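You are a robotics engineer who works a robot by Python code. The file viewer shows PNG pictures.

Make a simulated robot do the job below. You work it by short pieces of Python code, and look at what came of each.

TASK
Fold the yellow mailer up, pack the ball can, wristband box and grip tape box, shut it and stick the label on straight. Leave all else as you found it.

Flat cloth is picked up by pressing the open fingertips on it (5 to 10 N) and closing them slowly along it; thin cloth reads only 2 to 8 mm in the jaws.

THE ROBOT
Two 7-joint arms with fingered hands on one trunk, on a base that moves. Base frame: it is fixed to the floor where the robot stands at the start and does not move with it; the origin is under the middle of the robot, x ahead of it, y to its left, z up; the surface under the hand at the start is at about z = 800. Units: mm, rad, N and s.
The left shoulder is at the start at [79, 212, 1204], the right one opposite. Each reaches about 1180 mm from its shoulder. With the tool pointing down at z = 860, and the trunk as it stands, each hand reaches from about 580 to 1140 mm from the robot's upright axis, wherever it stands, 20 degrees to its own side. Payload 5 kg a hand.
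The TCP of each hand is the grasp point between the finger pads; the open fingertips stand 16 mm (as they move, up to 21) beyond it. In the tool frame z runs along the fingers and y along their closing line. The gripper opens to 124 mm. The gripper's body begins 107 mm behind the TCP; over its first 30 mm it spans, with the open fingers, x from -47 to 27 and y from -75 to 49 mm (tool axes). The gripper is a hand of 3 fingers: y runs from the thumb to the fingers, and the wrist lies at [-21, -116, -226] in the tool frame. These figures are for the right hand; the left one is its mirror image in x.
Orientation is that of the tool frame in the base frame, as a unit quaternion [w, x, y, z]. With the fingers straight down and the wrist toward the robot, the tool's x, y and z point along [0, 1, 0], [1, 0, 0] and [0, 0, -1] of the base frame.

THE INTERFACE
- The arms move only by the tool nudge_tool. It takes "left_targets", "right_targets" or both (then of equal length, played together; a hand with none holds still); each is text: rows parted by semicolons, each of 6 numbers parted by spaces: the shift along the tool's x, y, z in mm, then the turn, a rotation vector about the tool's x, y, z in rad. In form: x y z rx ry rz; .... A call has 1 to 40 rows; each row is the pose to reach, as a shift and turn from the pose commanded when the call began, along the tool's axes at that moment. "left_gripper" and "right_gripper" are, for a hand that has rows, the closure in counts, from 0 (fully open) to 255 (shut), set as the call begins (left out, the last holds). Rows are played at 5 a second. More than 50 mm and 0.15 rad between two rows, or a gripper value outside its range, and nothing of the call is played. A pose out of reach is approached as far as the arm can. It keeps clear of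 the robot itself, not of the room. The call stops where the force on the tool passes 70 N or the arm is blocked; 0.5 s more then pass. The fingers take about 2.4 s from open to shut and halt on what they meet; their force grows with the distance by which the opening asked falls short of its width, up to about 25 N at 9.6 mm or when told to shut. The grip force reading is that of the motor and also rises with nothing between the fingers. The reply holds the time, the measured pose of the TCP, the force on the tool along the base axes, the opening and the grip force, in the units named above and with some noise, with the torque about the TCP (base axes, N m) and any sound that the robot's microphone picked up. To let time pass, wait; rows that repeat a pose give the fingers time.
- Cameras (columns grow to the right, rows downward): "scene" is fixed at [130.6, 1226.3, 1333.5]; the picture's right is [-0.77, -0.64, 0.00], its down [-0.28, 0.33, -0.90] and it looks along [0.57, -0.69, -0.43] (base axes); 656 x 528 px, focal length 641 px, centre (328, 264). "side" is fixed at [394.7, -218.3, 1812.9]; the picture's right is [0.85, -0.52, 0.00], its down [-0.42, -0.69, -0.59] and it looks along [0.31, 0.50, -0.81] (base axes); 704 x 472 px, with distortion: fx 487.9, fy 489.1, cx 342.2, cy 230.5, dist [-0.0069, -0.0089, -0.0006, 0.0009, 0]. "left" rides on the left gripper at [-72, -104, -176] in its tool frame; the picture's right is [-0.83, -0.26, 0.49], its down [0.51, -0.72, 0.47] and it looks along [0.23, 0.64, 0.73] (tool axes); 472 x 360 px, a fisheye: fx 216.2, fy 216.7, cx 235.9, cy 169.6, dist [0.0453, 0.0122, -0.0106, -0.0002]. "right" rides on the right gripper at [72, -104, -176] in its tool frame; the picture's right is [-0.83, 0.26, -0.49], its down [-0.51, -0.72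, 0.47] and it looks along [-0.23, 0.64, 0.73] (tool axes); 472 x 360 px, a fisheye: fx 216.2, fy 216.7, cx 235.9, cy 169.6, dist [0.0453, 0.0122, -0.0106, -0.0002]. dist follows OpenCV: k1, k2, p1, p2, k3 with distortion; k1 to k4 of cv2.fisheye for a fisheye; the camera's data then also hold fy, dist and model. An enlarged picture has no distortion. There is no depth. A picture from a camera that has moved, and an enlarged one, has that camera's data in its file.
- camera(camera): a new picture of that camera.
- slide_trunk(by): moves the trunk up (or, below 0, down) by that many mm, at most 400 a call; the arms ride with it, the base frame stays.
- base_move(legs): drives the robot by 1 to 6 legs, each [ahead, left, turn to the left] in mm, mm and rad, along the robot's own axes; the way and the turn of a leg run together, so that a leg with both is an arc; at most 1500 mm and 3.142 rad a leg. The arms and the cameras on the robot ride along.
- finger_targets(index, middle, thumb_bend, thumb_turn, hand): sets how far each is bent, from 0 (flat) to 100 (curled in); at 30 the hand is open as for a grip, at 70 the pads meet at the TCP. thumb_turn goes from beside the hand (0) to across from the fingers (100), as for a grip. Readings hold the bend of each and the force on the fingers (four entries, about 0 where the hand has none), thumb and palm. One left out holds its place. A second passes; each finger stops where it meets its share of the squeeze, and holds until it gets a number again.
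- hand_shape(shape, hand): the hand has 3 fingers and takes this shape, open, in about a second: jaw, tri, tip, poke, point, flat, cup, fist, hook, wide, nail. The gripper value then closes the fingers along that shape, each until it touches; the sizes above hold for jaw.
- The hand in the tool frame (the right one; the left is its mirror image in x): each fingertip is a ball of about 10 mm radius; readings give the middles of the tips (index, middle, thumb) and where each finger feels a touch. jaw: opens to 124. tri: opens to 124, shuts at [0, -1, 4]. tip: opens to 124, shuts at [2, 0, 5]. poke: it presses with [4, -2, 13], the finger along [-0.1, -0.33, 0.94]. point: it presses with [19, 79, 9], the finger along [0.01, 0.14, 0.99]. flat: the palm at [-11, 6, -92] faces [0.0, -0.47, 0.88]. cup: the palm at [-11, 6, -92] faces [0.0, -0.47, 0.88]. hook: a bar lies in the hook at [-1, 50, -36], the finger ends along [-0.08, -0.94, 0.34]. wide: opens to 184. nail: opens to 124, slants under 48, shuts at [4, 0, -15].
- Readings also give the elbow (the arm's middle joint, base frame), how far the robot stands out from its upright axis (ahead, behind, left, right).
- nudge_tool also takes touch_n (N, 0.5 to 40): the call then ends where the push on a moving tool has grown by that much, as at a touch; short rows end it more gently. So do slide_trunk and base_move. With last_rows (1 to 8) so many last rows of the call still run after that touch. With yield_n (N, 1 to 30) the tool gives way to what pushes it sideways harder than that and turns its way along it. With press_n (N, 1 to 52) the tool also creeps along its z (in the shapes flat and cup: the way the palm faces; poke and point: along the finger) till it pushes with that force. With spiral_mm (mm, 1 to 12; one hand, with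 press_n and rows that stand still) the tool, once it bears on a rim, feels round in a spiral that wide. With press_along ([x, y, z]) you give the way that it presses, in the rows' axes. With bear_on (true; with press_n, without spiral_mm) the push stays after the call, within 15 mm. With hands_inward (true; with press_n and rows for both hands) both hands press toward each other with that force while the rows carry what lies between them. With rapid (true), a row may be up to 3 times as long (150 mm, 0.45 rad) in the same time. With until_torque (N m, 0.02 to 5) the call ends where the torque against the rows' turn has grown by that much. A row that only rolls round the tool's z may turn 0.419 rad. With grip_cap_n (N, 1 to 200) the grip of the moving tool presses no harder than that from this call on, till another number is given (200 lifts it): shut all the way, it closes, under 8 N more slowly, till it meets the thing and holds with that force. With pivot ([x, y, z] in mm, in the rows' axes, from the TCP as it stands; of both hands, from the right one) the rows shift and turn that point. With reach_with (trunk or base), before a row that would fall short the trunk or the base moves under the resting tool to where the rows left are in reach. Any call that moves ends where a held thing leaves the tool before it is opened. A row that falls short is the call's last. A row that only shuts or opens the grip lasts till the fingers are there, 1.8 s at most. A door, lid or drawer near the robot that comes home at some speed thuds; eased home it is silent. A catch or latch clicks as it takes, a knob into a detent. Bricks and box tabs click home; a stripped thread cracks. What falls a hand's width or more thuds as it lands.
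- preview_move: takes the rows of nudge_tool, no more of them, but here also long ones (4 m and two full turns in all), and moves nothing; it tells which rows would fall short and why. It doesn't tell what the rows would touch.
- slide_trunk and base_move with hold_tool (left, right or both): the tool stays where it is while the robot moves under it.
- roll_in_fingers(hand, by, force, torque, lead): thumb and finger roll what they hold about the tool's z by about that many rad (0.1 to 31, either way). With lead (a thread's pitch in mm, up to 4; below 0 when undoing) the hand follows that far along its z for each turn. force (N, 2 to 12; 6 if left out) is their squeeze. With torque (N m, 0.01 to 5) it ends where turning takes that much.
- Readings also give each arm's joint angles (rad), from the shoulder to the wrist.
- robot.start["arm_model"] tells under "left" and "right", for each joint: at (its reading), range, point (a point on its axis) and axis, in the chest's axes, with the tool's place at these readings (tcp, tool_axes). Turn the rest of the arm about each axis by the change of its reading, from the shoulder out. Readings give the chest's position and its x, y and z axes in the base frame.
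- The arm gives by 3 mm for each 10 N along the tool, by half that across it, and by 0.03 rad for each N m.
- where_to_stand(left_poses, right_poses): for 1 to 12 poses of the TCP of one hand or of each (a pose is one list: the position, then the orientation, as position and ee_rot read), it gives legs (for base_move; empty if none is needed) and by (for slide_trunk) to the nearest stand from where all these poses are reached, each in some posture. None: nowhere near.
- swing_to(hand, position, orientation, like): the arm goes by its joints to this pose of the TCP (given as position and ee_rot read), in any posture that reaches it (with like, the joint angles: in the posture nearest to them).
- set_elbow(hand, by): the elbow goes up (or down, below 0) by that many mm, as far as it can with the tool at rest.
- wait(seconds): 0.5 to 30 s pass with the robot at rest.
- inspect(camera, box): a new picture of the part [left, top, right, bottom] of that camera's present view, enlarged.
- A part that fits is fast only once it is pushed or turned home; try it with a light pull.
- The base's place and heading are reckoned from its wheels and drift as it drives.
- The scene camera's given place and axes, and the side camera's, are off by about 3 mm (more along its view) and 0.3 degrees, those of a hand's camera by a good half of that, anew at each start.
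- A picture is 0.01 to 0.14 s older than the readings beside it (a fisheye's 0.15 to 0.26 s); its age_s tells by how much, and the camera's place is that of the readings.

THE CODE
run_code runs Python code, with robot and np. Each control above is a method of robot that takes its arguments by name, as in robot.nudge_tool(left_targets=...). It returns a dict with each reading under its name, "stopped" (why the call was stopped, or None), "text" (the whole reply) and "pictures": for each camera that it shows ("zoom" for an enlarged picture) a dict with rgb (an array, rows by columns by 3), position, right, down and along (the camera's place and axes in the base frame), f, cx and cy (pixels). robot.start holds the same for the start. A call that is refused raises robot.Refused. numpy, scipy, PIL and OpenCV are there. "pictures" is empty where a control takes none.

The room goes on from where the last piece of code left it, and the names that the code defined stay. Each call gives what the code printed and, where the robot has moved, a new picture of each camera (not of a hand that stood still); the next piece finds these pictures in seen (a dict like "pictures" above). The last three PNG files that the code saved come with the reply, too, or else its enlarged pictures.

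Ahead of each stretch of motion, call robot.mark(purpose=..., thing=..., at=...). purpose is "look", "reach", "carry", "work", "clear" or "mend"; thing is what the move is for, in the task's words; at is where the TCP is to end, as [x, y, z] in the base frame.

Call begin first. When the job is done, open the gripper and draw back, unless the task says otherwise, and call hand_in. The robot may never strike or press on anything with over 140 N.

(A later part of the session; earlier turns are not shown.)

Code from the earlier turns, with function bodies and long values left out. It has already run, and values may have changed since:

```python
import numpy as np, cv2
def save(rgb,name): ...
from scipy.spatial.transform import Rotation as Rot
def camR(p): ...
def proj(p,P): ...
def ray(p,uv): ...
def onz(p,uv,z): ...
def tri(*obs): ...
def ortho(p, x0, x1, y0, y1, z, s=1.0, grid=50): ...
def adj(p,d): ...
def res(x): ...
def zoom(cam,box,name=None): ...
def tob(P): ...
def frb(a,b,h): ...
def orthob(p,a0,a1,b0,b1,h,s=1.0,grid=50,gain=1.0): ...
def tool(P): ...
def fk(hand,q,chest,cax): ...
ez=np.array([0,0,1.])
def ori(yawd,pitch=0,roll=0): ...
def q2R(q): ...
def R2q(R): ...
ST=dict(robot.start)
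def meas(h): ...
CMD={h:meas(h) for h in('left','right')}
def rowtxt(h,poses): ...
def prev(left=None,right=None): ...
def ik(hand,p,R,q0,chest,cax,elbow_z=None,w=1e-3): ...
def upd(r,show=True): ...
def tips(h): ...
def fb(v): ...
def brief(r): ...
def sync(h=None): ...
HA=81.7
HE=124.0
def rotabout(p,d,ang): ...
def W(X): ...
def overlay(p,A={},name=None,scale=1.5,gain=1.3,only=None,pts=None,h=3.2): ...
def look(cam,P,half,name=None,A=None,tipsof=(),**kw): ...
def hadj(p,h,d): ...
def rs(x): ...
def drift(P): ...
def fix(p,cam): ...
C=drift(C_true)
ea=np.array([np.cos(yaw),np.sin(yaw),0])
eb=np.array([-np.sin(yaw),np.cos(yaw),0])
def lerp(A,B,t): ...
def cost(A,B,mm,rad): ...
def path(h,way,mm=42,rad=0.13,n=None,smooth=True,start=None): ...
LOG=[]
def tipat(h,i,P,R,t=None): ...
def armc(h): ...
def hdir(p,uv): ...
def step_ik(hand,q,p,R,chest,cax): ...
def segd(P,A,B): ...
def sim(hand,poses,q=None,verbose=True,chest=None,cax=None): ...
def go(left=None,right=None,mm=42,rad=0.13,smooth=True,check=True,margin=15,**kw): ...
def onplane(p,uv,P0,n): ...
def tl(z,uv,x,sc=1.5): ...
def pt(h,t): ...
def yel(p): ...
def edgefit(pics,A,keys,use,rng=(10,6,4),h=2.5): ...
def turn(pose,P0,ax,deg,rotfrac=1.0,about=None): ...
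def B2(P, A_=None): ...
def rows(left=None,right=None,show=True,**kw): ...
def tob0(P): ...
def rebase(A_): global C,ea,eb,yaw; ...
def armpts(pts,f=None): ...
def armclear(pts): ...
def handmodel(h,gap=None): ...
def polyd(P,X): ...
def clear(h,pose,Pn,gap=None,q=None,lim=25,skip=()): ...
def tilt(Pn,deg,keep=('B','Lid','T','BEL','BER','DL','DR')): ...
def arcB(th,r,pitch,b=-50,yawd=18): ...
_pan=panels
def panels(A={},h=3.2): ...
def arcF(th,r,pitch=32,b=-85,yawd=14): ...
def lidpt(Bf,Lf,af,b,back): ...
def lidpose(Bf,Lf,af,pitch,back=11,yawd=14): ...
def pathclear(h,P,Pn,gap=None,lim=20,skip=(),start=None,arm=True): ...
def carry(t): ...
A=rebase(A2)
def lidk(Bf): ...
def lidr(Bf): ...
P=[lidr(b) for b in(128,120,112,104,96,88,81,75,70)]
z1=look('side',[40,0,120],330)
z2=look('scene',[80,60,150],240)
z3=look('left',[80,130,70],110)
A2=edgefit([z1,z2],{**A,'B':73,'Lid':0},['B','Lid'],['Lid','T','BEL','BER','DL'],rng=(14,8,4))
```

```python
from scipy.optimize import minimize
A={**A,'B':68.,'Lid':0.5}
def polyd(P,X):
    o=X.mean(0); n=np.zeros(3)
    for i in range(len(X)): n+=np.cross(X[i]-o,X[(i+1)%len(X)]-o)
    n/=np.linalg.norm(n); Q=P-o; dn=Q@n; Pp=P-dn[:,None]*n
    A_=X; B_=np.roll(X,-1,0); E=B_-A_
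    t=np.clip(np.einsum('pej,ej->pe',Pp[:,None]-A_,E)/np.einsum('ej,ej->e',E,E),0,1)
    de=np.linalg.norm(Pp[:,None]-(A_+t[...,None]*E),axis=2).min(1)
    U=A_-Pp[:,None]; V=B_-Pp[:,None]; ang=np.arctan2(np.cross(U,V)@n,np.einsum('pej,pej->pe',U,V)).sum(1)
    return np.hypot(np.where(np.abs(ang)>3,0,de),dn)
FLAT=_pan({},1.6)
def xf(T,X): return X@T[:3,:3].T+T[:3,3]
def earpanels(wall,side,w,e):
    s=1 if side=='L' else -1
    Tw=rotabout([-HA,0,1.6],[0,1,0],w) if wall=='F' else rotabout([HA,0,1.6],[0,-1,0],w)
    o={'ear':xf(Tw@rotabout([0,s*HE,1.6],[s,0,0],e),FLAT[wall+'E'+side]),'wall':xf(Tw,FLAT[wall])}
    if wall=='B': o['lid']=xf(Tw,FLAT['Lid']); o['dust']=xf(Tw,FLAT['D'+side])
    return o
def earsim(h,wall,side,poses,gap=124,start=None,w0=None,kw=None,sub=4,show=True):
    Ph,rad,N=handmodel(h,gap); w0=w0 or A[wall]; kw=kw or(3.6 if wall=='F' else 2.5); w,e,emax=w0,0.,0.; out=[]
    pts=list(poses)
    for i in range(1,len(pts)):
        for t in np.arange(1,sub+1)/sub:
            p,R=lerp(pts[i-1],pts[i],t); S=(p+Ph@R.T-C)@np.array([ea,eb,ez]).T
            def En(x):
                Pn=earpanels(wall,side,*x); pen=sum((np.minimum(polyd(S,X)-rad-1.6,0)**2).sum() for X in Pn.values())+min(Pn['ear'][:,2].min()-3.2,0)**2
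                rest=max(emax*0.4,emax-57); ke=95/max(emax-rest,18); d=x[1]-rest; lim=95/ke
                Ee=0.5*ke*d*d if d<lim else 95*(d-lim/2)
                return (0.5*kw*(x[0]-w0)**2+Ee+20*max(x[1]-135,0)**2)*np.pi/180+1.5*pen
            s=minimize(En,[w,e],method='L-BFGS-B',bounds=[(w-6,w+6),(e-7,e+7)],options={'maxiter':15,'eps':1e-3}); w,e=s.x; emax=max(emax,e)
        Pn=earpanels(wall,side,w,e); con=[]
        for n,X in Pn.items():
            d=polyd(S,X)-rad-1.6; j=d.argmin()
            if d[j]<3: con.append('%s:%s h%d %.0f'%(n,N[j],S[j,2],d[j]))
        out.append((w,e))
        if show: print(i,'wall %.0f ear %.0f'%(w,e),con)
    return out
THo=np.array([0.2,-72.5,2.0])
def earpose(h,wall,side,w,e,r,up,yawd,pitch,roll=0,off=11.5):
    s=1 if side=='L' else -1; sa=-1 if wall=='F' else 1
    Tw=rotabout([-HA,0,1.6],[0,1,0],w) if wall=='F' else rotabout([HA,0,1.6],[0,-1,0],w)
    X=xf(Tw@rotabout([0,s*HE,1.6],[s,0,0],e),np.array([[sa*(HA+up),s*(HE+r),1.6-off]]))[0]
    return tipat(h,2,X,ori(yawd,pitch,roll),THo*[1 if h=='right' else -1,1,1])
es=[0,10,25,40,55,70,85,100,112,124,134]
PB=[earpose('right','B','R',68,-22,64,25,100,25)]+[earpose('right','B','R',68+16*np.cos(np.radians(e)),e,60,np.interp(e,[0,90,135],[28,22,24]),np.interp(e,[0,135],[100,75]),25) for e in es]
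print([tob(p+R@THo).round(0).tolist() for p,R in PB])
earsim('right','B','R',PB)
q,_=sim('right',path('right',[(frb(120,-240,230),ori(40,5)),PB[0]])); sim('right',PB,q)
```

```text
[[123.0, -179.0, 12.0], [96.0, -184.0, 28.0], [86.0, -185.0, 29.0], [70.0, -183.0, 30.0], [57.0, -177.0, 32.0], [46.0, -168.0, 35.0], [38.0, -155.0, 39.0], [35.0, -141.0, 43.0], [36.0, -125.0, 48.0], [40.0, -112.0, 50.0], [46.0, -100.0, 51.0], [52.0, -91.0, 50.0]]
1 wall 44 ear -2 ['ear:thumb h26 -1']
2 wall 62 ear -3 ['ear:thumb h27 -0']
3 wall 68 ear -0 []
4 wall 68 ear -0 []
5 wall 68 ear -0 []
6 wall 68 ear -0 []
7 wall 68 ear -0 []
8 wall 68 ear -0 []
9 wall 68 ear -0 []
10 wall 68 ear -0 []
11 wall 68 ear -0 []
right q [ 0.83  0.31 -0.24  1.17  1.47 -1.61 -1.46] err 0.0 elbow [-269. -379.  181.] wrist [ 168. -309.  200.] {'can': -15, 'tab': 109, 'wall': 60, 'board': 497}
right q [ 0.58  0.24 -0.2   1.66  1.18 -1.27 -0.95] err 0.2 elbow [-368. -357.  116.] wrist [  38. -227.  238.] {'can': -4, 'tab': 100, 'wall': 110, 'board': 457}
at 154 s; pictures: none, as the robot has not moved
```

```python
import inspect as _i
ps=robot.camera(camera='scene')['pictures']['scene']; pd=robot.camera(camera='side')['pictures']['side']
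pr=robot.camera(camera='right')['pictures']['right']; pl=robot.camera(camera='left')['pictures']['left']
from PIL import Image
def big(p,name,s=2):
    im=Image.fromarray(np.asarray(p['rgb']).astype(np.uint8)); im=im.resize((im.width*s,im.height*s),Image.LANCZOS); im.save(name)
big(ps,'s1.png'); big(pd,'s2.png')
im=np.hstack([np.asarray(pl['rgb']),np.asarray(pr['rgb'])]); big({'rgb':im},'s3.png')
print(ST['text'])
```

```text
clock: 0.0
left_position: [604.0, 505.1, 948.2]
left_ee_rot: [0.0, 0.707, 0.707, 0.0]
left_force: [-1.0, 0.7, -0.7]
left_ft_torque: [0.03, -0.01, -0.02]
left_finger_gap: 123.8
left_gripper_force: 0.0
left_shape: jaw
left_bend: [30.0, 30.0, 30.0, 97.0]
left_finger forces: [0.1, 0.0, 0.0, 0.0, 0.0, 0.0]
left_fingertips: [[-9.4, 70.3, 4.2], [16.1, 70.8, 5.2], [-0.3, -71.8, 2.6]]
left_joint angles: [0.52, 1.007, 0.333, 2.108, 0.995, -1.492, 0.288]
left_elbow: [112.9, 624.0, 958.5]
right_position: [743.2, 11.9, 950.5]
right_ee_rot: [0.001, 0.707, 0.707, 0.0]
right_force: [-0.7, -0.2, 0.3]
right_ft_torque: [-0.01, -0.02, 0.05]
right_finger_gap: 123.4
right_gripper_force: 0.0
right_shape: jaw
right_bend: [30.0, 30.0, 30.0, 97.0]
right_finger forces: [0.0, 0.1, 0.0, 0.0, 0.0, 0.1]
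right_fingertips: [[8.6, 71.5, 4.1], [-16.0, 71.9, 3.9], [0.2, -72.5, 2.0]]
right_joint angles: [1.164, -0.037, -0.424, 1.923, -0.035, -1.937, 0.412]
right_elbow: [392.4, -178.6, 843.3]
trunk travel left (down, up): [-399.0, 164.0]
robot x, y, heading: [1.9, -1.8, -0.004]
stands out: [839.0, 271.0, 713.0, 282.0]
chest position: [62.2, -0.3, 1215.3]
chest axes: [[0.8683, 0.0, -0.4961], [0.0, 1.0, 0.0], [0.4961, 0.0, 0.8683]]
at 154 s; pictures: s1.png, s2.png, s3.png
```

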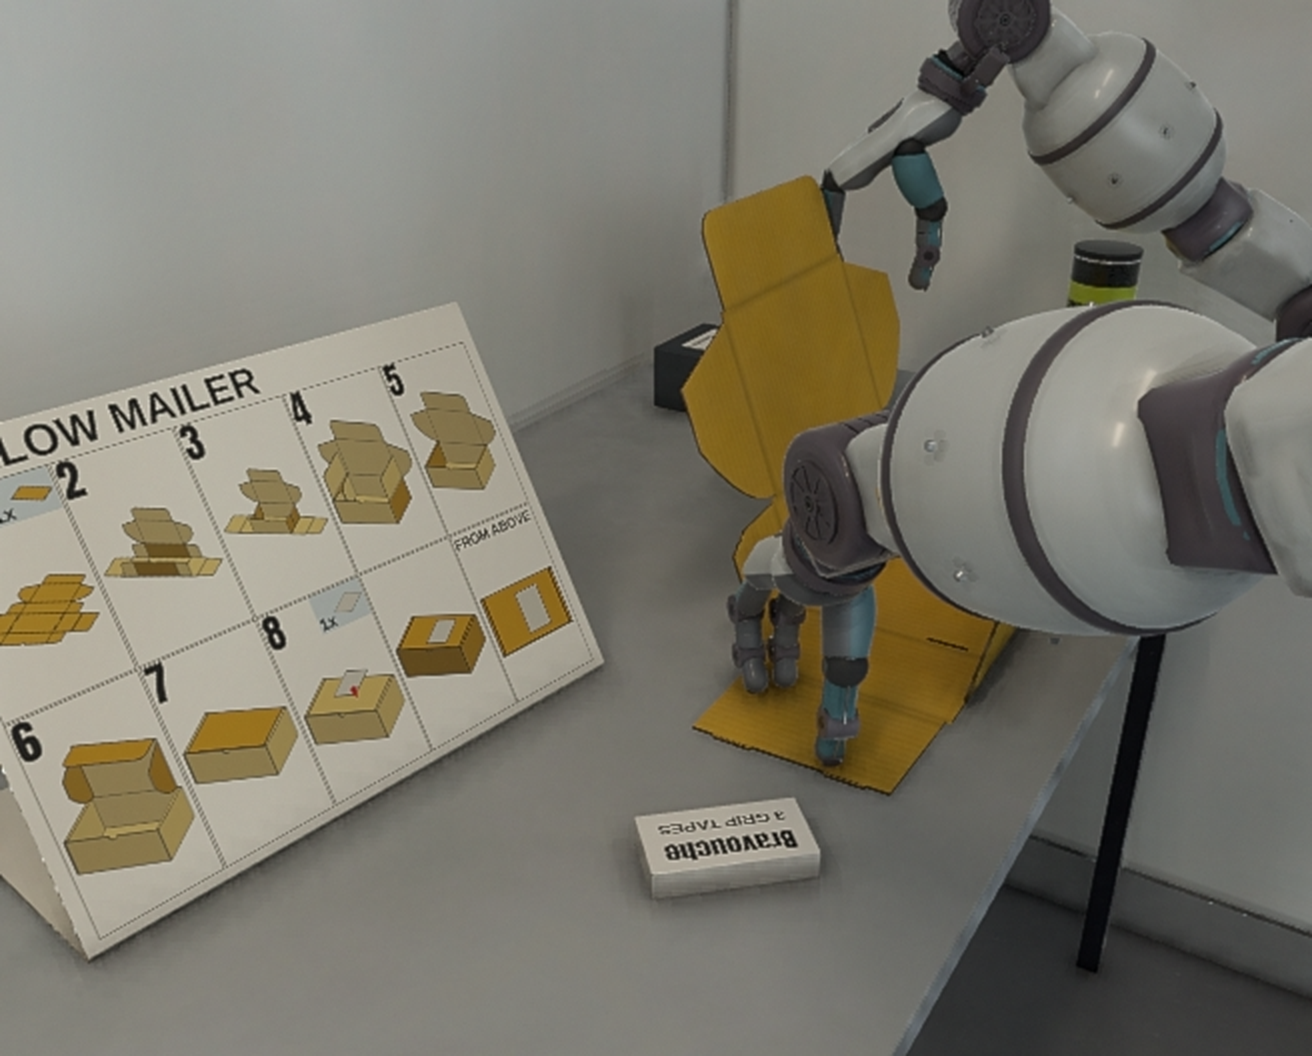

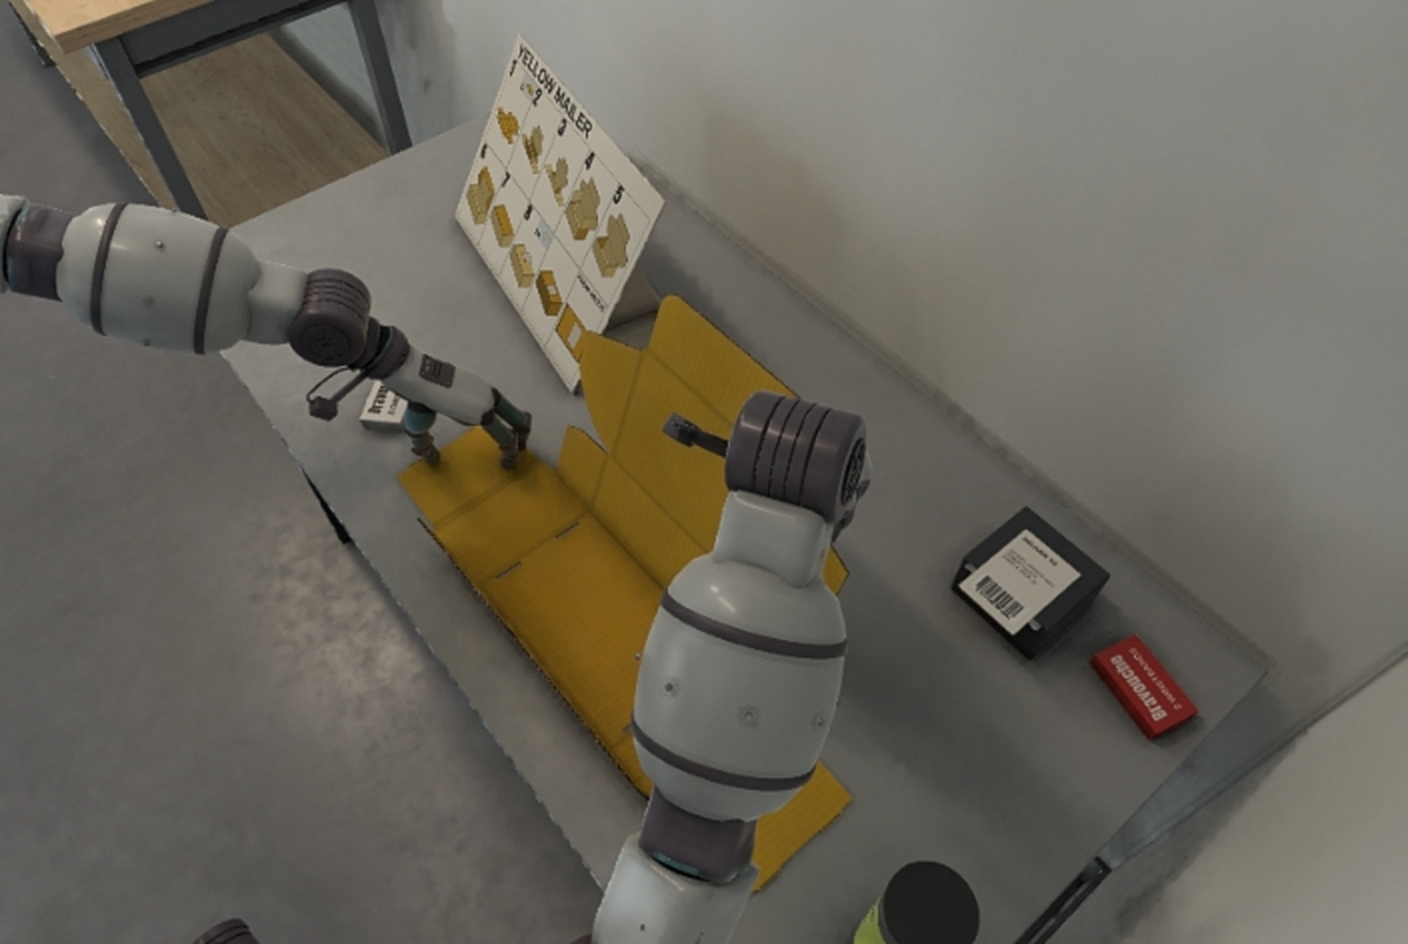

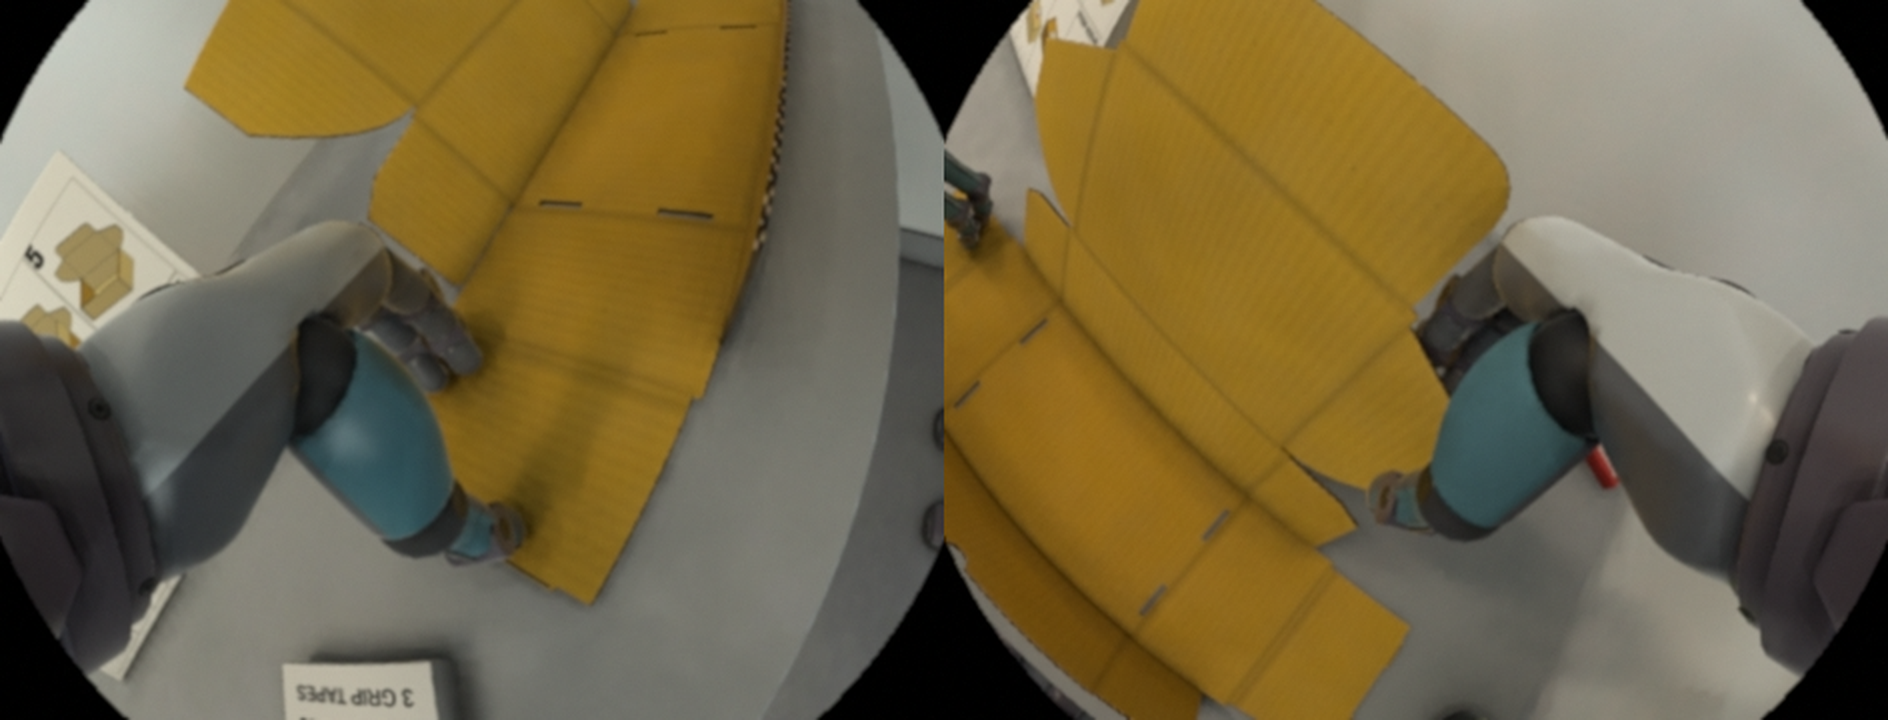

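```python
import time
from scipy.optimize import minimize
def BX(P): return (np.asarray(P)-C)@np.array([ea,eb,ez]).T
def crE(x,mx,Y,rest=None):
    rest=max(mx*0.43,mx-57) if rest is None else rest; k=Y/max(mx-rest,30); d=abs(x-rest); lim=Y/k
    return (0.5*k*d*d if d<lim else Y*(d-lim/2))+15*max(x-135,0)**2
def qsim(h,poses,A0,dofs,use,gap,mx=None,step=4,show=True,kF=3.6,kB=2.6,Y=95,extra=None):
    Ph,rad,N=handmodel(h,gap); A_=dict(A0); mx=dict(mx or {}); x=np.array([A_.get(k,0.) for k in dofs]); out=[]
    for i in range(1,len(poses)):
        n=max(1,int(np.ceil(max(np.linalg.norm(poses[i][0]-poses[i-1][0])/step,Rot.from_matrix(poses[i][1].T@poses[i-1][1]).magnitude()/0.04))))
        for t in np.arange(1,n+1)/n:
            p,R=lerp(poses[i-1],poses[i],t); S=BX(p+Ph@R.T)
            Pn=panels({**A_,**dict(zip(dofs,x))}); near={m:np.where(polyd(S,Pn[m])-rad<22)[0] for m in use}; near={m:v for m,v in near.items() if len(v)}
            def En(x):
                d=dict(zip(dofs,x)); Pn=panels({**A_,**d}); pen=sum((np.minimum(polyd(S[v],Pn[m])-rad[v]-1.6,0)**2).sum() for m,v in near.items()); E=0
                for k,v in d.items():
                    if k=='F': E+=0.5*kF*(v-A0['F'])**2
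                    elif k=='B': E+=0.5*kB*(v-A0['B'])**2
                    else: E+=crE(v,mx.get(k,0),Y if k[1:2]=='E' else 170 if k[0]=='D' else 260 if k in('Lid','T') else 190)
                    if k[1:2]=='E': pen+=min(Pn[k][:,2].min()-3.2,0)**2
                if extra: pen+=extra(Pn,d)
                return E*np.pi/180+1.5*pen
            s=minimize(En,x,method='L-BFGS-B',bounds=[(v-5,v+5) for v in x],options={'maxiter':12,'eps':1e-3}); x=s.x
            for k,v in zip(dofs,x): mx[k]=max(mx.get(k,0),v)
        d=dict(zip(dofs,x)); Pn=panels({**A_,**d}); con=[]
        for m in use:
            dd=polyd(S,Pn[m])-rad-1.6; j=dd.argmin()
            if dd[j]<6: con.append('%s:%s%d h%d %.0f'%(m,N[j],j-np.where(N==N[j])[0][0],S[j,2],dd[j]))
        out.append(d)
        if show: print(i,' '.join('%s %.0f'%kv for kv in d.items()),con)
    return out,mx
def tipv(h,i,gap):
    g=gap/2+10; z=4-22*np.clip((g-72)/29,0,1)**1.3; v=np.array([[9,g,z],[-16,g,z],[0,-g,z]][i],float)
    if h=='left': v[0]*=-1
    return v
G=56; Rr=ori(0,0,25); ix=tipv('right',0,G)
wp=[(135,-235,70),(127,-190,60),(100,-192,58),(72,-184,54),(48,-166,50),(36,-140,46),(38,-112,44),(46,-96,44),(52,-86,44)]
PB=[tipat('right',0,w,Rr,ix) for w in wp]
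t0=time.time(); o,mx=qsim('right',PB,A,['B','BER','DR'],['B','BER','DR','Lid','F','FER'],G); print(time.time()-t0)
sim('right',path('right',PB))
```

```text
1 B 68 BER 0 DR 0 ['BER:index4 h75 6']
2 B 75 BER 8 DR -0 ['BER:index6 h80 -0']
3 B 82 BER 25 DR -0 ['BER:index0 h54 -0']
4 B 89 BER 49 DR -0 ['BER:index0 h50 -1']
5 B 70 BER 84 DR -0 ['BER:index0 h46 -1']
6 B 64 BER 111 DR -0 ['BER:index0 h44 -1']
7 B 61 BER 128 DR -0 ['BER:index0 h44 -1']
8 B 56 BER 137 DR -0 ['BER:index0 h44 -1']
6.732506275177002
right q [ 0.29  0.12 -0.11  2.01  0.31 -1.29  0.44] err 0.0 elbow [-499. -316.   73.] wrist [-102. -210.  239.] {'can': 37, 'tab': 108, 'wall': 114, 'board': 510}
at 154 s; pictures: none, as the robot has not moved
```

```python
th=tipv('right',2,G)
Rf=ori(0,14,20)
wp=[(-118,-215,38),(-112,-188,36),(-88,-190,36),(-62,-182,36),(-42,-162,36),(-32,-138,36),(-32,-112,36),(-38,-96,36),(-42,-88,36)]
PF=[tipat('right',2,w,Rf,th) for w in wp]
A1={**A,'BER':76}
o,mx=qsim('right',PF,A1,['F','FER','B','BER'],['B','BER','F','FER','DR'],G,mx={'BER':133})
sim('right',path('right',PF))
for p in PF: print([BX(p[0]+p[1]@tipv('right',i,G)).round(0) for i in range(3)])
```

```text
1 F 78 FER 0 B 68 BER 76 []
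2 F 81 FER 8 B 68 BER 76 ['FER:thumb0 h36 -0']
3 F 86 FER 30 B 68 BER 76 ['FER:thumb0 h36 -0']
4 F 86 FER 57 B 68 BER 76 ['FER:thumb0 h36 -1']
5 F 79 FER 85 B 68 BER 88 ['BER:index0 h56 -0', 'FER:thumb0 h36 -1']
6 F 73 FER 111 B 63 BER 112 ['BER:index0 h56 -0', 'FER:thumb0 h36 -0']
7 F 67 FER 127 B 62 BER 122 ['BER:index0 h56 -0', 'FER:thumb4 h57 -0']
8 F 65 FER 135 B 62 BER 126 ['BER:index0 h56 -0', 'FER:thumb4 h57 -0']
right q [ 0.15  0.09 -0.18  2.12  0.03 -1.06  0.49] err 0.0 elbow [-569. -307.   68.] wrist [-173. -178.  220.] {'can': 110, 'tab': 131, 'wall': 89, 'board': 507}
[array([ -44., -213.,   58.]), array([ -44., -236.,   50.]), array([-118., -215.,   38.])]
[array([ -38., -186.,   56.]), array([ -38., -209.,   48.]), array([-112., -188.,   36.])]
[array([ -14., -188.,   56.]), array([ -14., -211.,   48.]), array([ -88., -190.,   36.])]
[array([  12., -180.,   56.]), array([  12., -203.,   48.]), array([ -62., -182.,   36.])]
[array([  32., -160.,   56.]), array([  32., -183.,   48.]), array([ -42., -162.,   36.])]
[array([  42., -136.,   56.]), array([  42., -159.,   48.]), array([ -32., -138.,   36.])]
[array([  42., -110.,   56.]), array([  42., -133.,   48.]), array([ -32., -112.,   36.])]
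[array([ 36., -94.,  56.]), array([  36., -117.,   48.]), array([-38., -96.,  36.])]
[array([ 32., -86.,  56.]), array([  32., -109.,   48.]), array([-42., -88.,  36.])]
at 154 s; pictures: none, as the robot has not moved
```

```python
sync('right')
Rr=ori(0,3,24)
way=[tipat('right',0,(178,-215,200),ori(8,-5,12),ix),tipat('right',0,(140,-216,80),Rr,ix),tipat('right',0,(129,-192,60),Rr,ix)]
P=path('right',way)
print(len(P),pathclear('right',P,panels(A),gap=G,lim=15))
sim('right',P); print(prev(right=P)['text'])
for p in P: print(BX(p[0]+p[1]@ix).round(0),clear('right',p,panels(A),gap=G,lim=12))
```

```text
6 {'DR:middle': (9, 1), 'DR:index': (1, 1), 'BER:index': (7, 6)}
right q [ 0.4   0.22  0.02  1.87  0.46 -1.25  0.32] err 0.0 elbow [-446. -364.   90.] wrist [ -37. -310.  250.] {'can': 50, 'tab': 104, 'wall': 115, 'board': 525}
every row is in reach
right fingertips at the last pose, as now bent (base frame): [[725.0, 113.0, 859.0], [727.0, 91.0, 849.0], [659.0, 97.0, 853.0]]
[ 177. -177.  203.] {'DR:middle': 10, 'DR:index': 3}
[ 175. -206.  191.] {'DR:index': 4}
[ 165. -215.  159.] {'DR:index': 6}
[ 154. -215.  123.] {'DR:index': 9}
[ 142. -213.   88.] {}
[ 129. -192.   60.] {'BER:index': 7}
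at 154 s; pictures: scene, side
```

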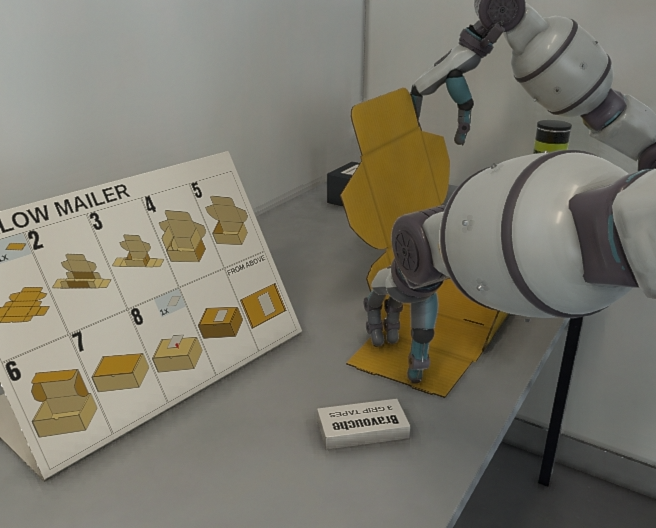

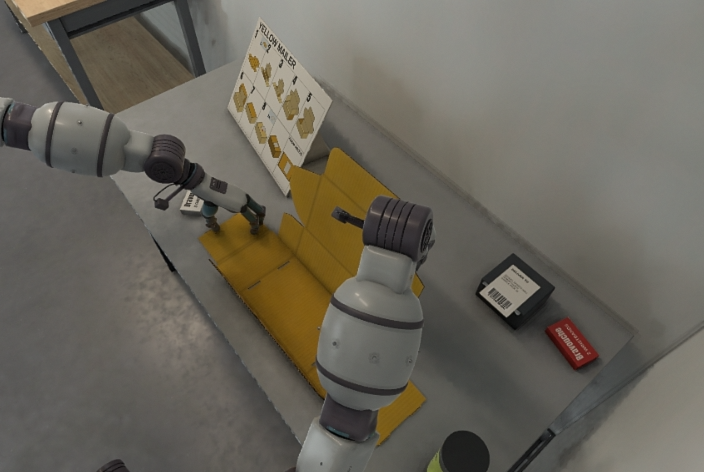

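```python
way=[tipat('right',0,(184,-222,204),ori(8,-4,12),ix),tipat('right',0,(144,-220,80),Rr,ix),tipat('right',0,(130,-192,60),Rr,ix)]
P=path('right',way,mm=36)
print(len(P),pathclear('right',P,panels(A),gap=G,lim=15)); sim('right',P)
robot.mark(purpose='reach',thing='back right ear of the yellow mailer',at=[float(v) for v in way[-1][0]])
r=go(right=way,mm=36,right_gripper=140)
print([tob(t).round(0) for t in tips('right')])
look('right',(110,-170,60),130,'a1.png',A,tipsof=('right',),scale=1.0)
look('side',(20,-150,60),230,'a2.png',A,tipsof=('right',),scale=1.0)
```

```text
7 {'DR:middle': (10, 1), 'DR:index': (2, 1), 'BER:index': (8, 7)}
right q [ 0.4   0.22  0.02  1.87  0.46 -1.25  0.32] err 0.0 elbow [-446. -363.   90.] wrist [ -36. -310.  250.] {'can': 45, 'tab': 104, 'wall': 112, 'board': 522}
t 155.9 stopped: None ["right joints allow a turn about the tool's z of: [1.92, -3.665]", 'stops so far: 1']
  l tcp [ 10.9 278.   16.4] F [ 0.8  4.  31.5] gap 74.0 ff [12.1, 3.2, 0.0, 0.1, 16.6, 0.0] elb [-405.  575.  432.] 
     tips [[41.2, 241.6, 12.5], [57.6, 260.5, 12.8], [-25.8, 312.2, 13.1]]
  r tcp [  88.  -203.3   58.3] F [ 0.6 -0.4  0. ] gap 55.1 ff [0.0, 0.1, 0.0, 0.0, 0.0, 0.0] elb [-448. -361.   89.] 
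     tips [[125.8, -194.6, 58.1], [125.7, -217.2, 49.0], [48.9, -200.6, 53.5]]
[array([ 126., -195.,   58.]), array([ 126., -217.,   49.]), array([  49., -201.,   53.])]
at 156 s; pictures: scene, right, side, a1.png, a2.png
```

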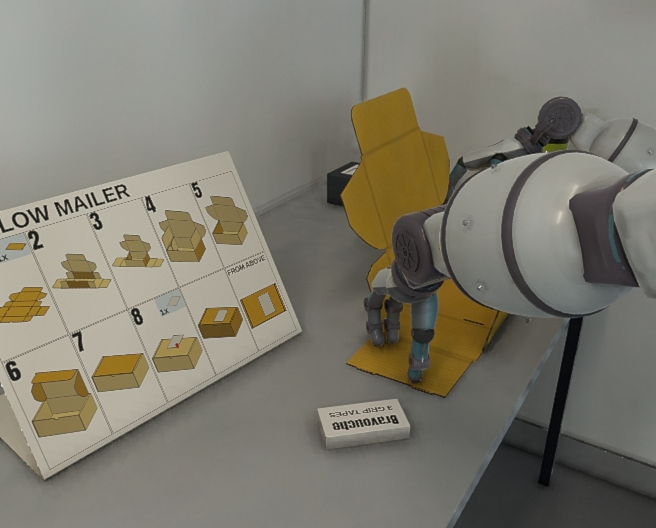

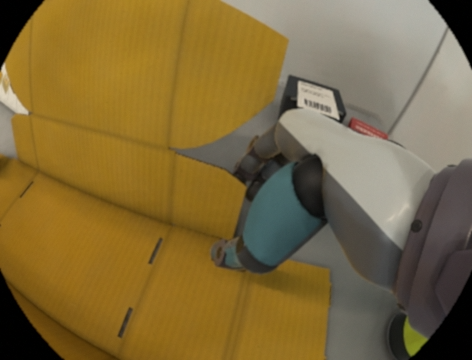

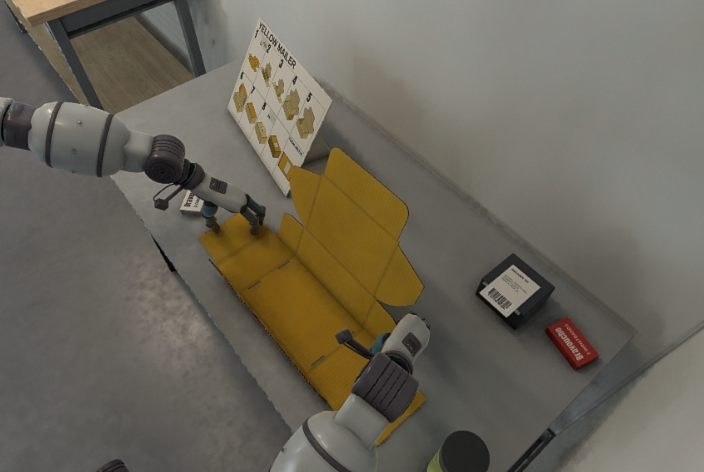

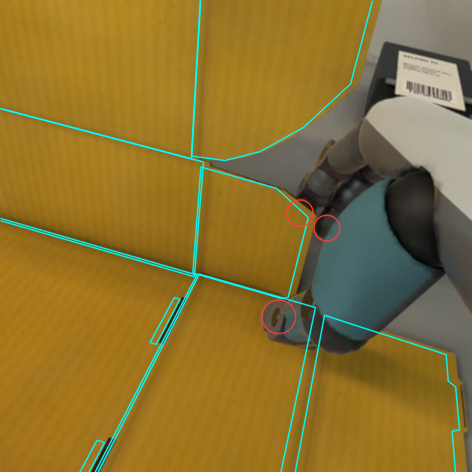

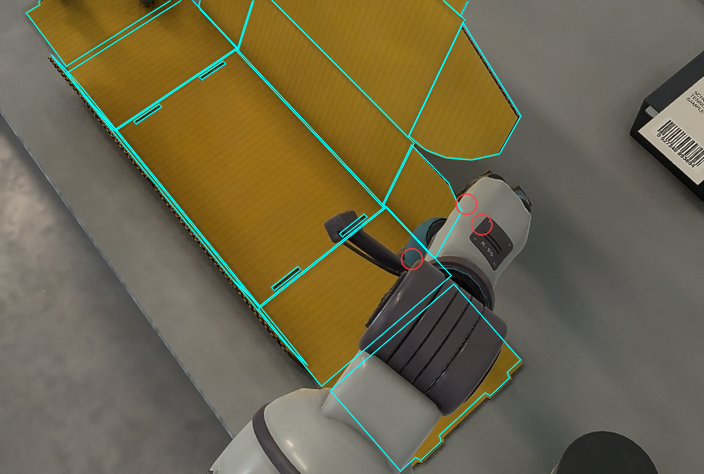

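```python
sync('right'); ix=np.array(ST['right_fingertips'][0]); th=np.array(ST['right_fingertips'][2]); print(ix,th)
wp=[(118,-188,58),(98,-188,57),(72,-181,54),(48,-164,50),(36,-140,47),(38,-112,45),(45,-97,45),(50,-89,45)]
PB=[tipat('right',0,w,Rr,ix) for w in wp]
o,mx=qsim('right',[CMD['right']]+PB,A,['B','BER','DR'],['B','BER','DR','Lid','F','FER'],G)
robot.mark(purpose='work',thing='fold the back right ear in',at=[float(v) for v in PB[-1][0]])
r=go(right=PB,mm=16)
z1=look('right',(50,-110,50),130,'a1.png',{**A,**o[-1]},tipsof=('right',),scale=1.0)
z2=look('side',(20,-100,60),230,'a2.png',{**A,**o[-1]},tipsof=('right',),scale=1.0)
z3=look('left',(50,-100,60),130,'a3.png',{**A,**o[-1]},tipsof=('right',),scale=1.0)
```

```text
[ 7.9 37.6  5.6] [  0.4 -39.3   3.5]
1 B 70 BER 2 DR -0 ['BER:index6 h82 -0']
2 B 77 BER 10 DR -0 ['BER:index6 h81 -0']
3 B 84 BER 25 DR -0 ['BER:index0 h55 -0']
4 B 92 BER 49 DR -0 ['BER:index0 h51 -1']
5 B 74 BER 84 DR -0 ['BER:index0 h48 -1']
6 B 63 BER 111 DR -0 ['BER:index0 h46 -1']
7 B 60 BER 126 DR -0 ['BER:index0 h46 -1']
8 B 59 BER 134 DR -0 ['BER:index0 h46 -1']
t 158.7 stopped: None ["right joints allow a turn about the tool's z of: [1.571, -4.014]", 'stops so far: 1']
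  l tcp [  9.7 277.4  18.3] F [-2.6  2.9 31.8] gap 73.4 ff [14.4, 3.1, 0.0, 0.0, 14.5, 0.0] elb [-409.  574.  429.] 
     tips [[36.3, 243.0, 15.0], [54.9, 257.8, 15.7], [-25.5, 315.9, 15.6]]
  r tcp [ 12.6 -98.3  45.5] F [ 1.4 -3.3  0. ] gap 55.2 ff [0.1, 0.0, 0.0, 0.0, 0.2, 2.5] elb [-496. -359.   78.] 
     tips [[49.2, -88.9, 46.4], [51.1, -110.7, 36.8], [-26.5, -95.5, 40.7]]
at 159 s; pictures: scene, right, side, a1.png, a2.png, a3.png
```

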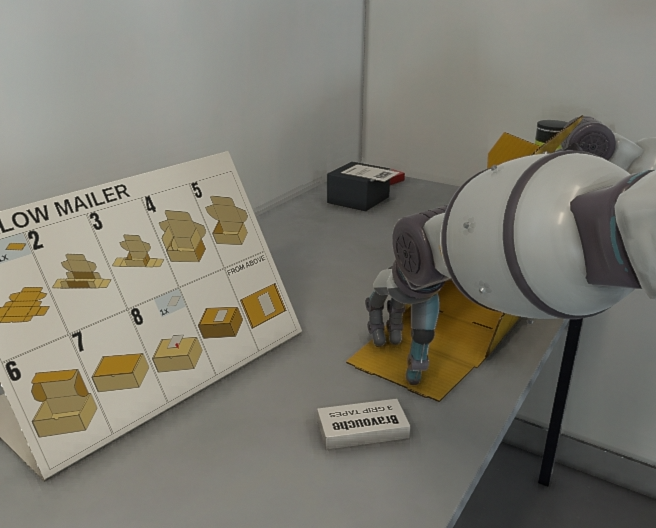

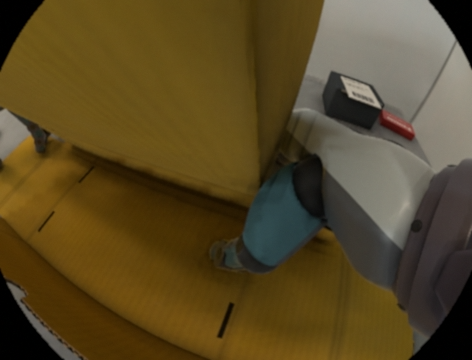

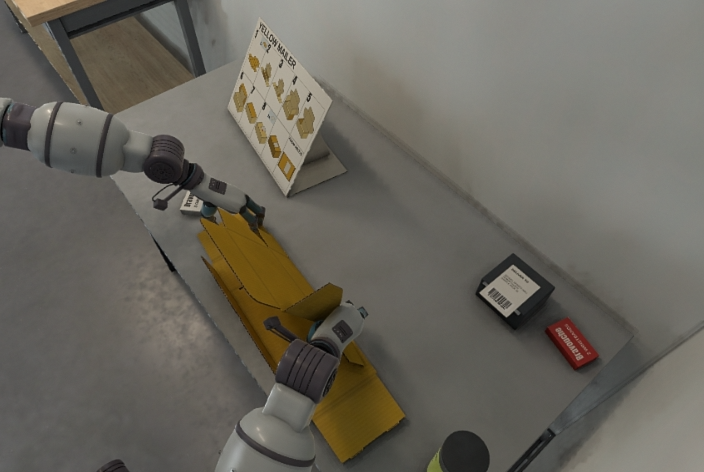

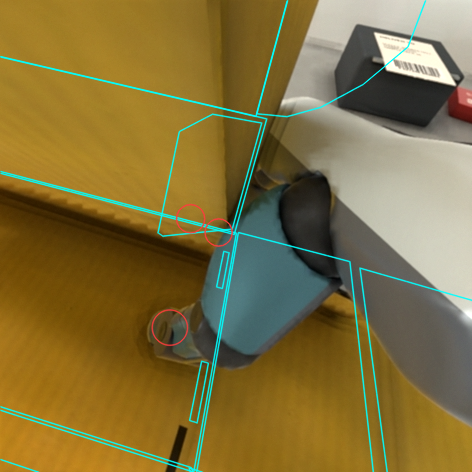

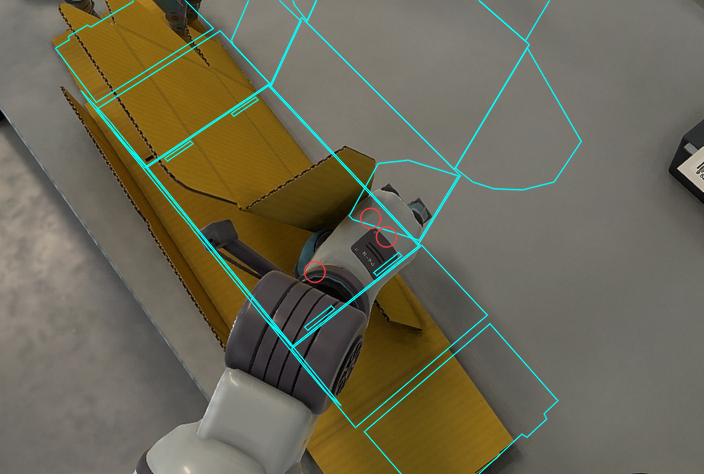

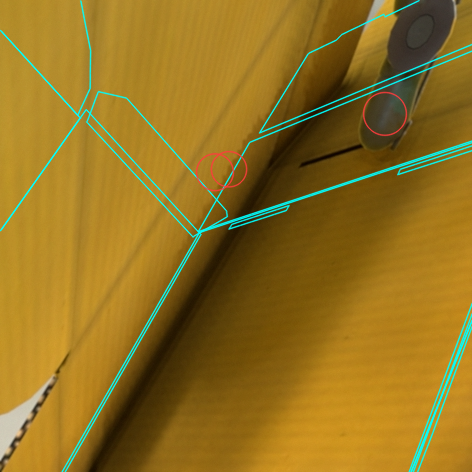

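```python
print(LOG[-1])
z2=look('side',(0,-100,80),260,'a2.png',None,tipsof=('right',),scale=1.5)
pl=fix(robot.camera(camera='left')['pictures']['left'],'left'); overlay(pl,None,'a3.png',scale=2.2)
z1=look('side',(60,-170,60),110,'a1.png',None,tipsof=('right',),scale=1.3)
```

```text
clock: 158.7
left_position: [542.8, 562.2, 818.3]
left_ee_rot: [0.005, 0.874, 0.486, 0.003]
left_force: [-3.0, 2.5, 31.8]
left_still pressing with: 32
left_ft_torque: [-0.02, 0.18, -0.33]
left_finger_gap: 73.4
left_gripper_force: 0.5
left_shape: wide
left_bend: [49.0, 46.0, 45.0, 100.0]
left_finger forces: [14.4, 3.1, 0.0, 0.0, 14.5, 0.0]
left_fingertips: [[-8.8, 42.5, 3.8], [14.5, 47.1, 3.2], [6.4, -51.8, 2.1]]
left_touch: [[-13.8, 45.5, 15.2], [10.8, 44.1, 14.6], [2.1, -58.6, 13.7]]
left_joint angles: [1.379, 1.068, -1.649, 1.721, 1.377, -0.497, -0.161]
left_elbow: [83.9, 792.0, 1229.1]
right_position: [602.4, 191.3, 845.5]
right_ee_rot: [-0.144, 0.642, 0.737, 0.157]
right_force: [1.9, -3.0, 0.0]
right_ft_torque: [0.23, 0.09, -0.02]
right_finger_gap: 55.2
right_gripper_force: 0.0
right_shape: jaw
right_bend: [53.0, 52.0, 52.0, 100.0]
right_finger forces: [0.1, 0.0, 0.0, 0.0, 0.2, 2.5]
right_fingertips: [[9.0, 36.4, 5.0], [-14.8, 38.4, 4.8], [0.4, -39.3, 3.5]]
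right_joint angles: [0.283, 0.218, -0.192, 2.033, 0.29, -1.216, 0.56]
right_elbow: [139.0, -143.1, 878.1]
right joints allow a turn about the tool's z of: [1.571, -4.014]
trunk travel left (down, up): [-530.0, 34.0]
robot x, y, heading: [-17.9, 133.2, 0.253]
stands out: [731.0, 260.0, 696.0, 383.0]
chest position: [-9.9, 137.1, 1351.1]
chest axes: [[0.938, 0.2433, -0.2468], [-0.2509, 0.968, 0.0006], [0.2391, 0.0614, 0.9691]]
stops so far: 1
at 159 s; pictures: a2.png, a3.png, a1.png
```

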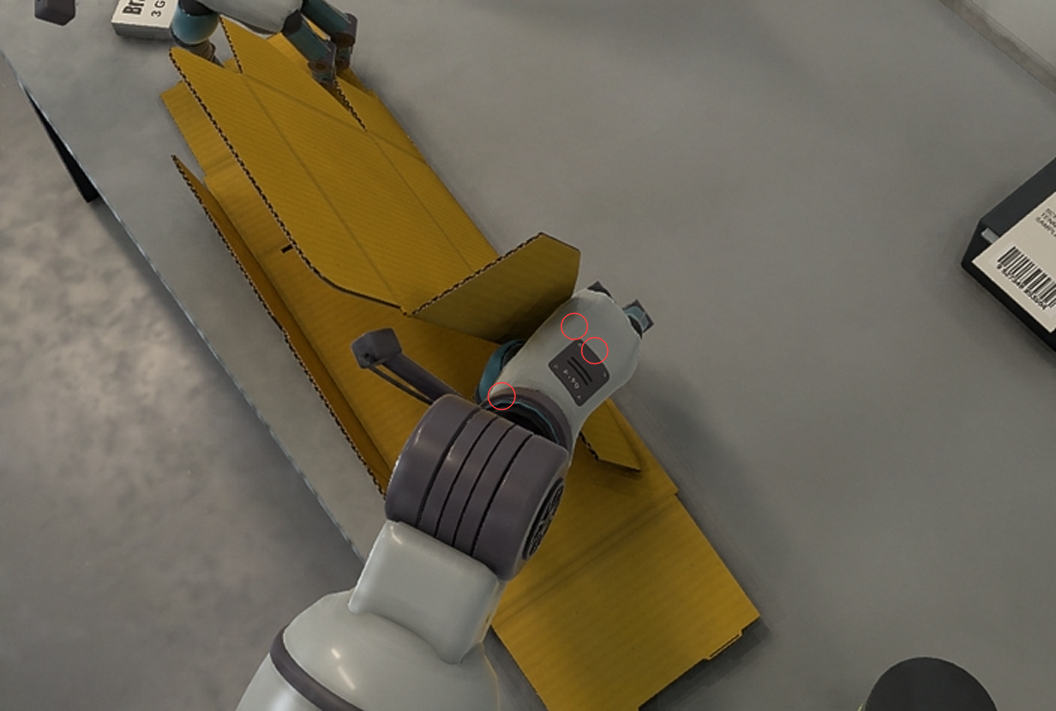

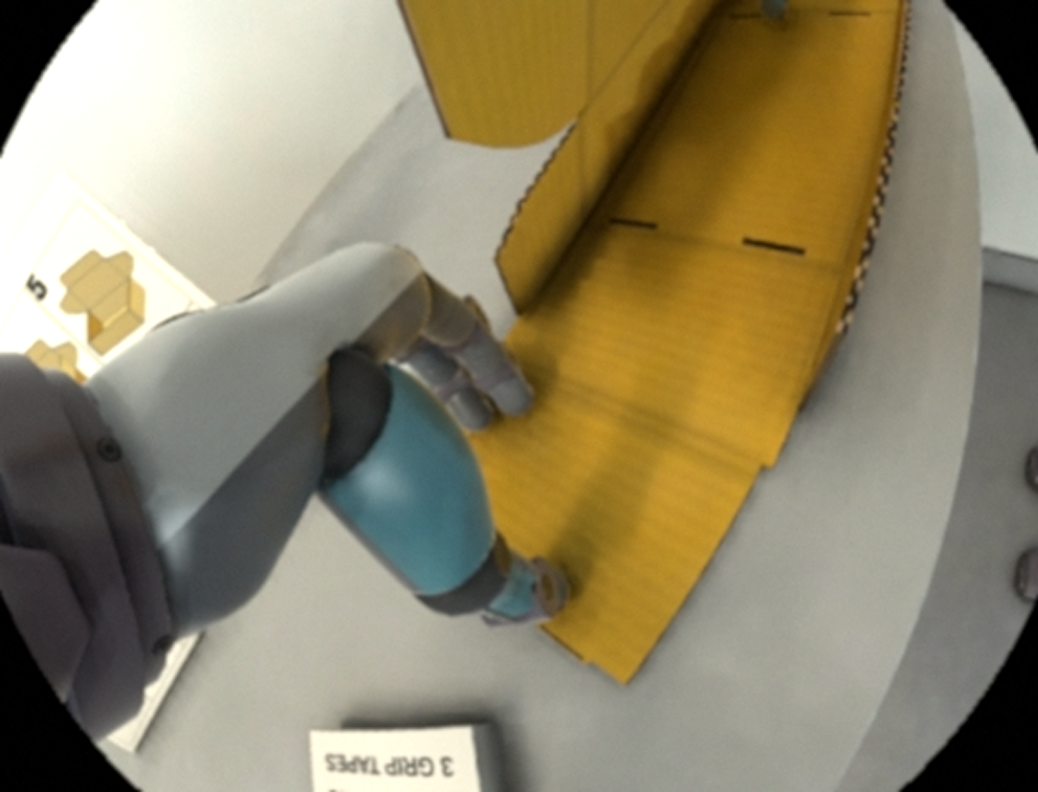

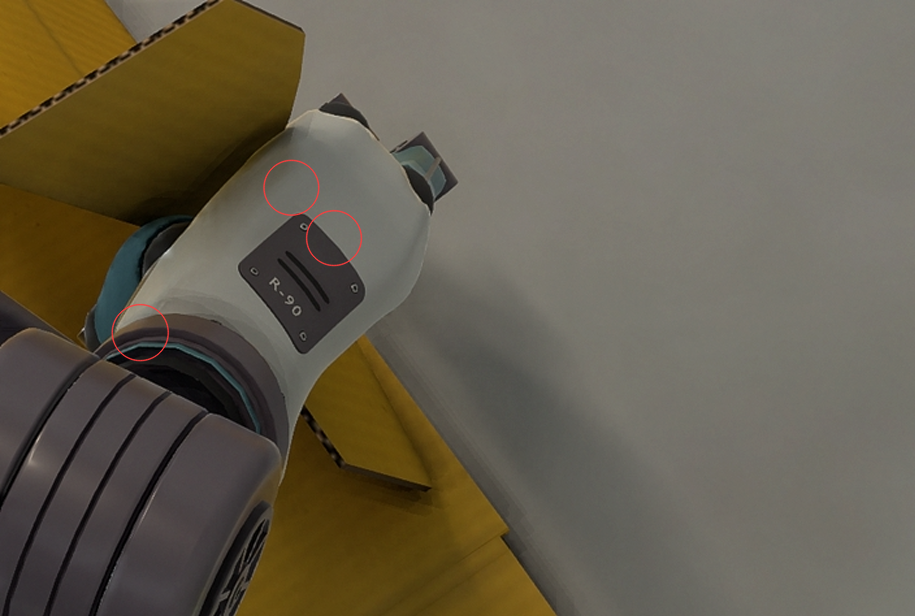

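```python
X=[tob(onz(z2,np.array(uv)/1.5,803.2)) for uv in [(760,617),(678,492),(162,96)]]; print(np.round(X,1))
a0={**A,'yaw':-6.5,'da':-30,'db':0,'B':108,'DR':-75,'BER':20}
from scipy.optimize import least_squares
keys=['yaw','da','db','B','DR','BER','Lid']
obs=[('IR',11-1,(760,617)),('OR',2,(678,492)),('IL',1,(162,96)),('DR',5,(541,233)),('DR',4,(579,250)),('DR',6,(414,313)),('BER',2,(640,471)),('BER',3,(597,460))]
def f(x):
    Pn=panels({**a0,**dict(zip(keys,x))}); return np.r_[np.concatenate([proj(z2,W(Pn[n][i]))-np.array(uv)/1.5 for n,i,uv in obs]),0.3*x[-1]]
s=least_squares(f,[a0.get(k,0) for k in keys],loss='soft_l1'); print(dict(zip(keys,s.x.round(1))),s.fun.round(1))
A2={**a0,**dict(zip(keys,s.x))}
overlay(z2,A2,'a2.png',scale=1.5,pts=tips('right')); overlay(pl,A2,'a3.png',scale=2.2)
pr=fix(robot.camera(camera='right')['pictures']['right'],'right'); overlay(pr,A2,'a1.png',scale=2.2)
```

```text
[[  18.6 -327.7    3.2]
 [  35.1 -225.     3.2]
 [ -72.6  336.     3.2]]
{'yaw': np.float64(-6.1), 'da': np.float64(-26.8), 'db': np.float64(12.4), 'B': np.float64(118.0), 'DR': np.float64(-96.7), 'BER': np.float64(4.2), 'Lid': np.float64(1.4)} [-7.9 -2.6 -5.4 -1.8 -0.2 -6.1  1.2  0.7 -2.2 -0.5  7.1 12.5  0.1  0.7
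  4.   3.   0.4]
at 159 s; pictures: a2.png, a3.png, a1.png
```

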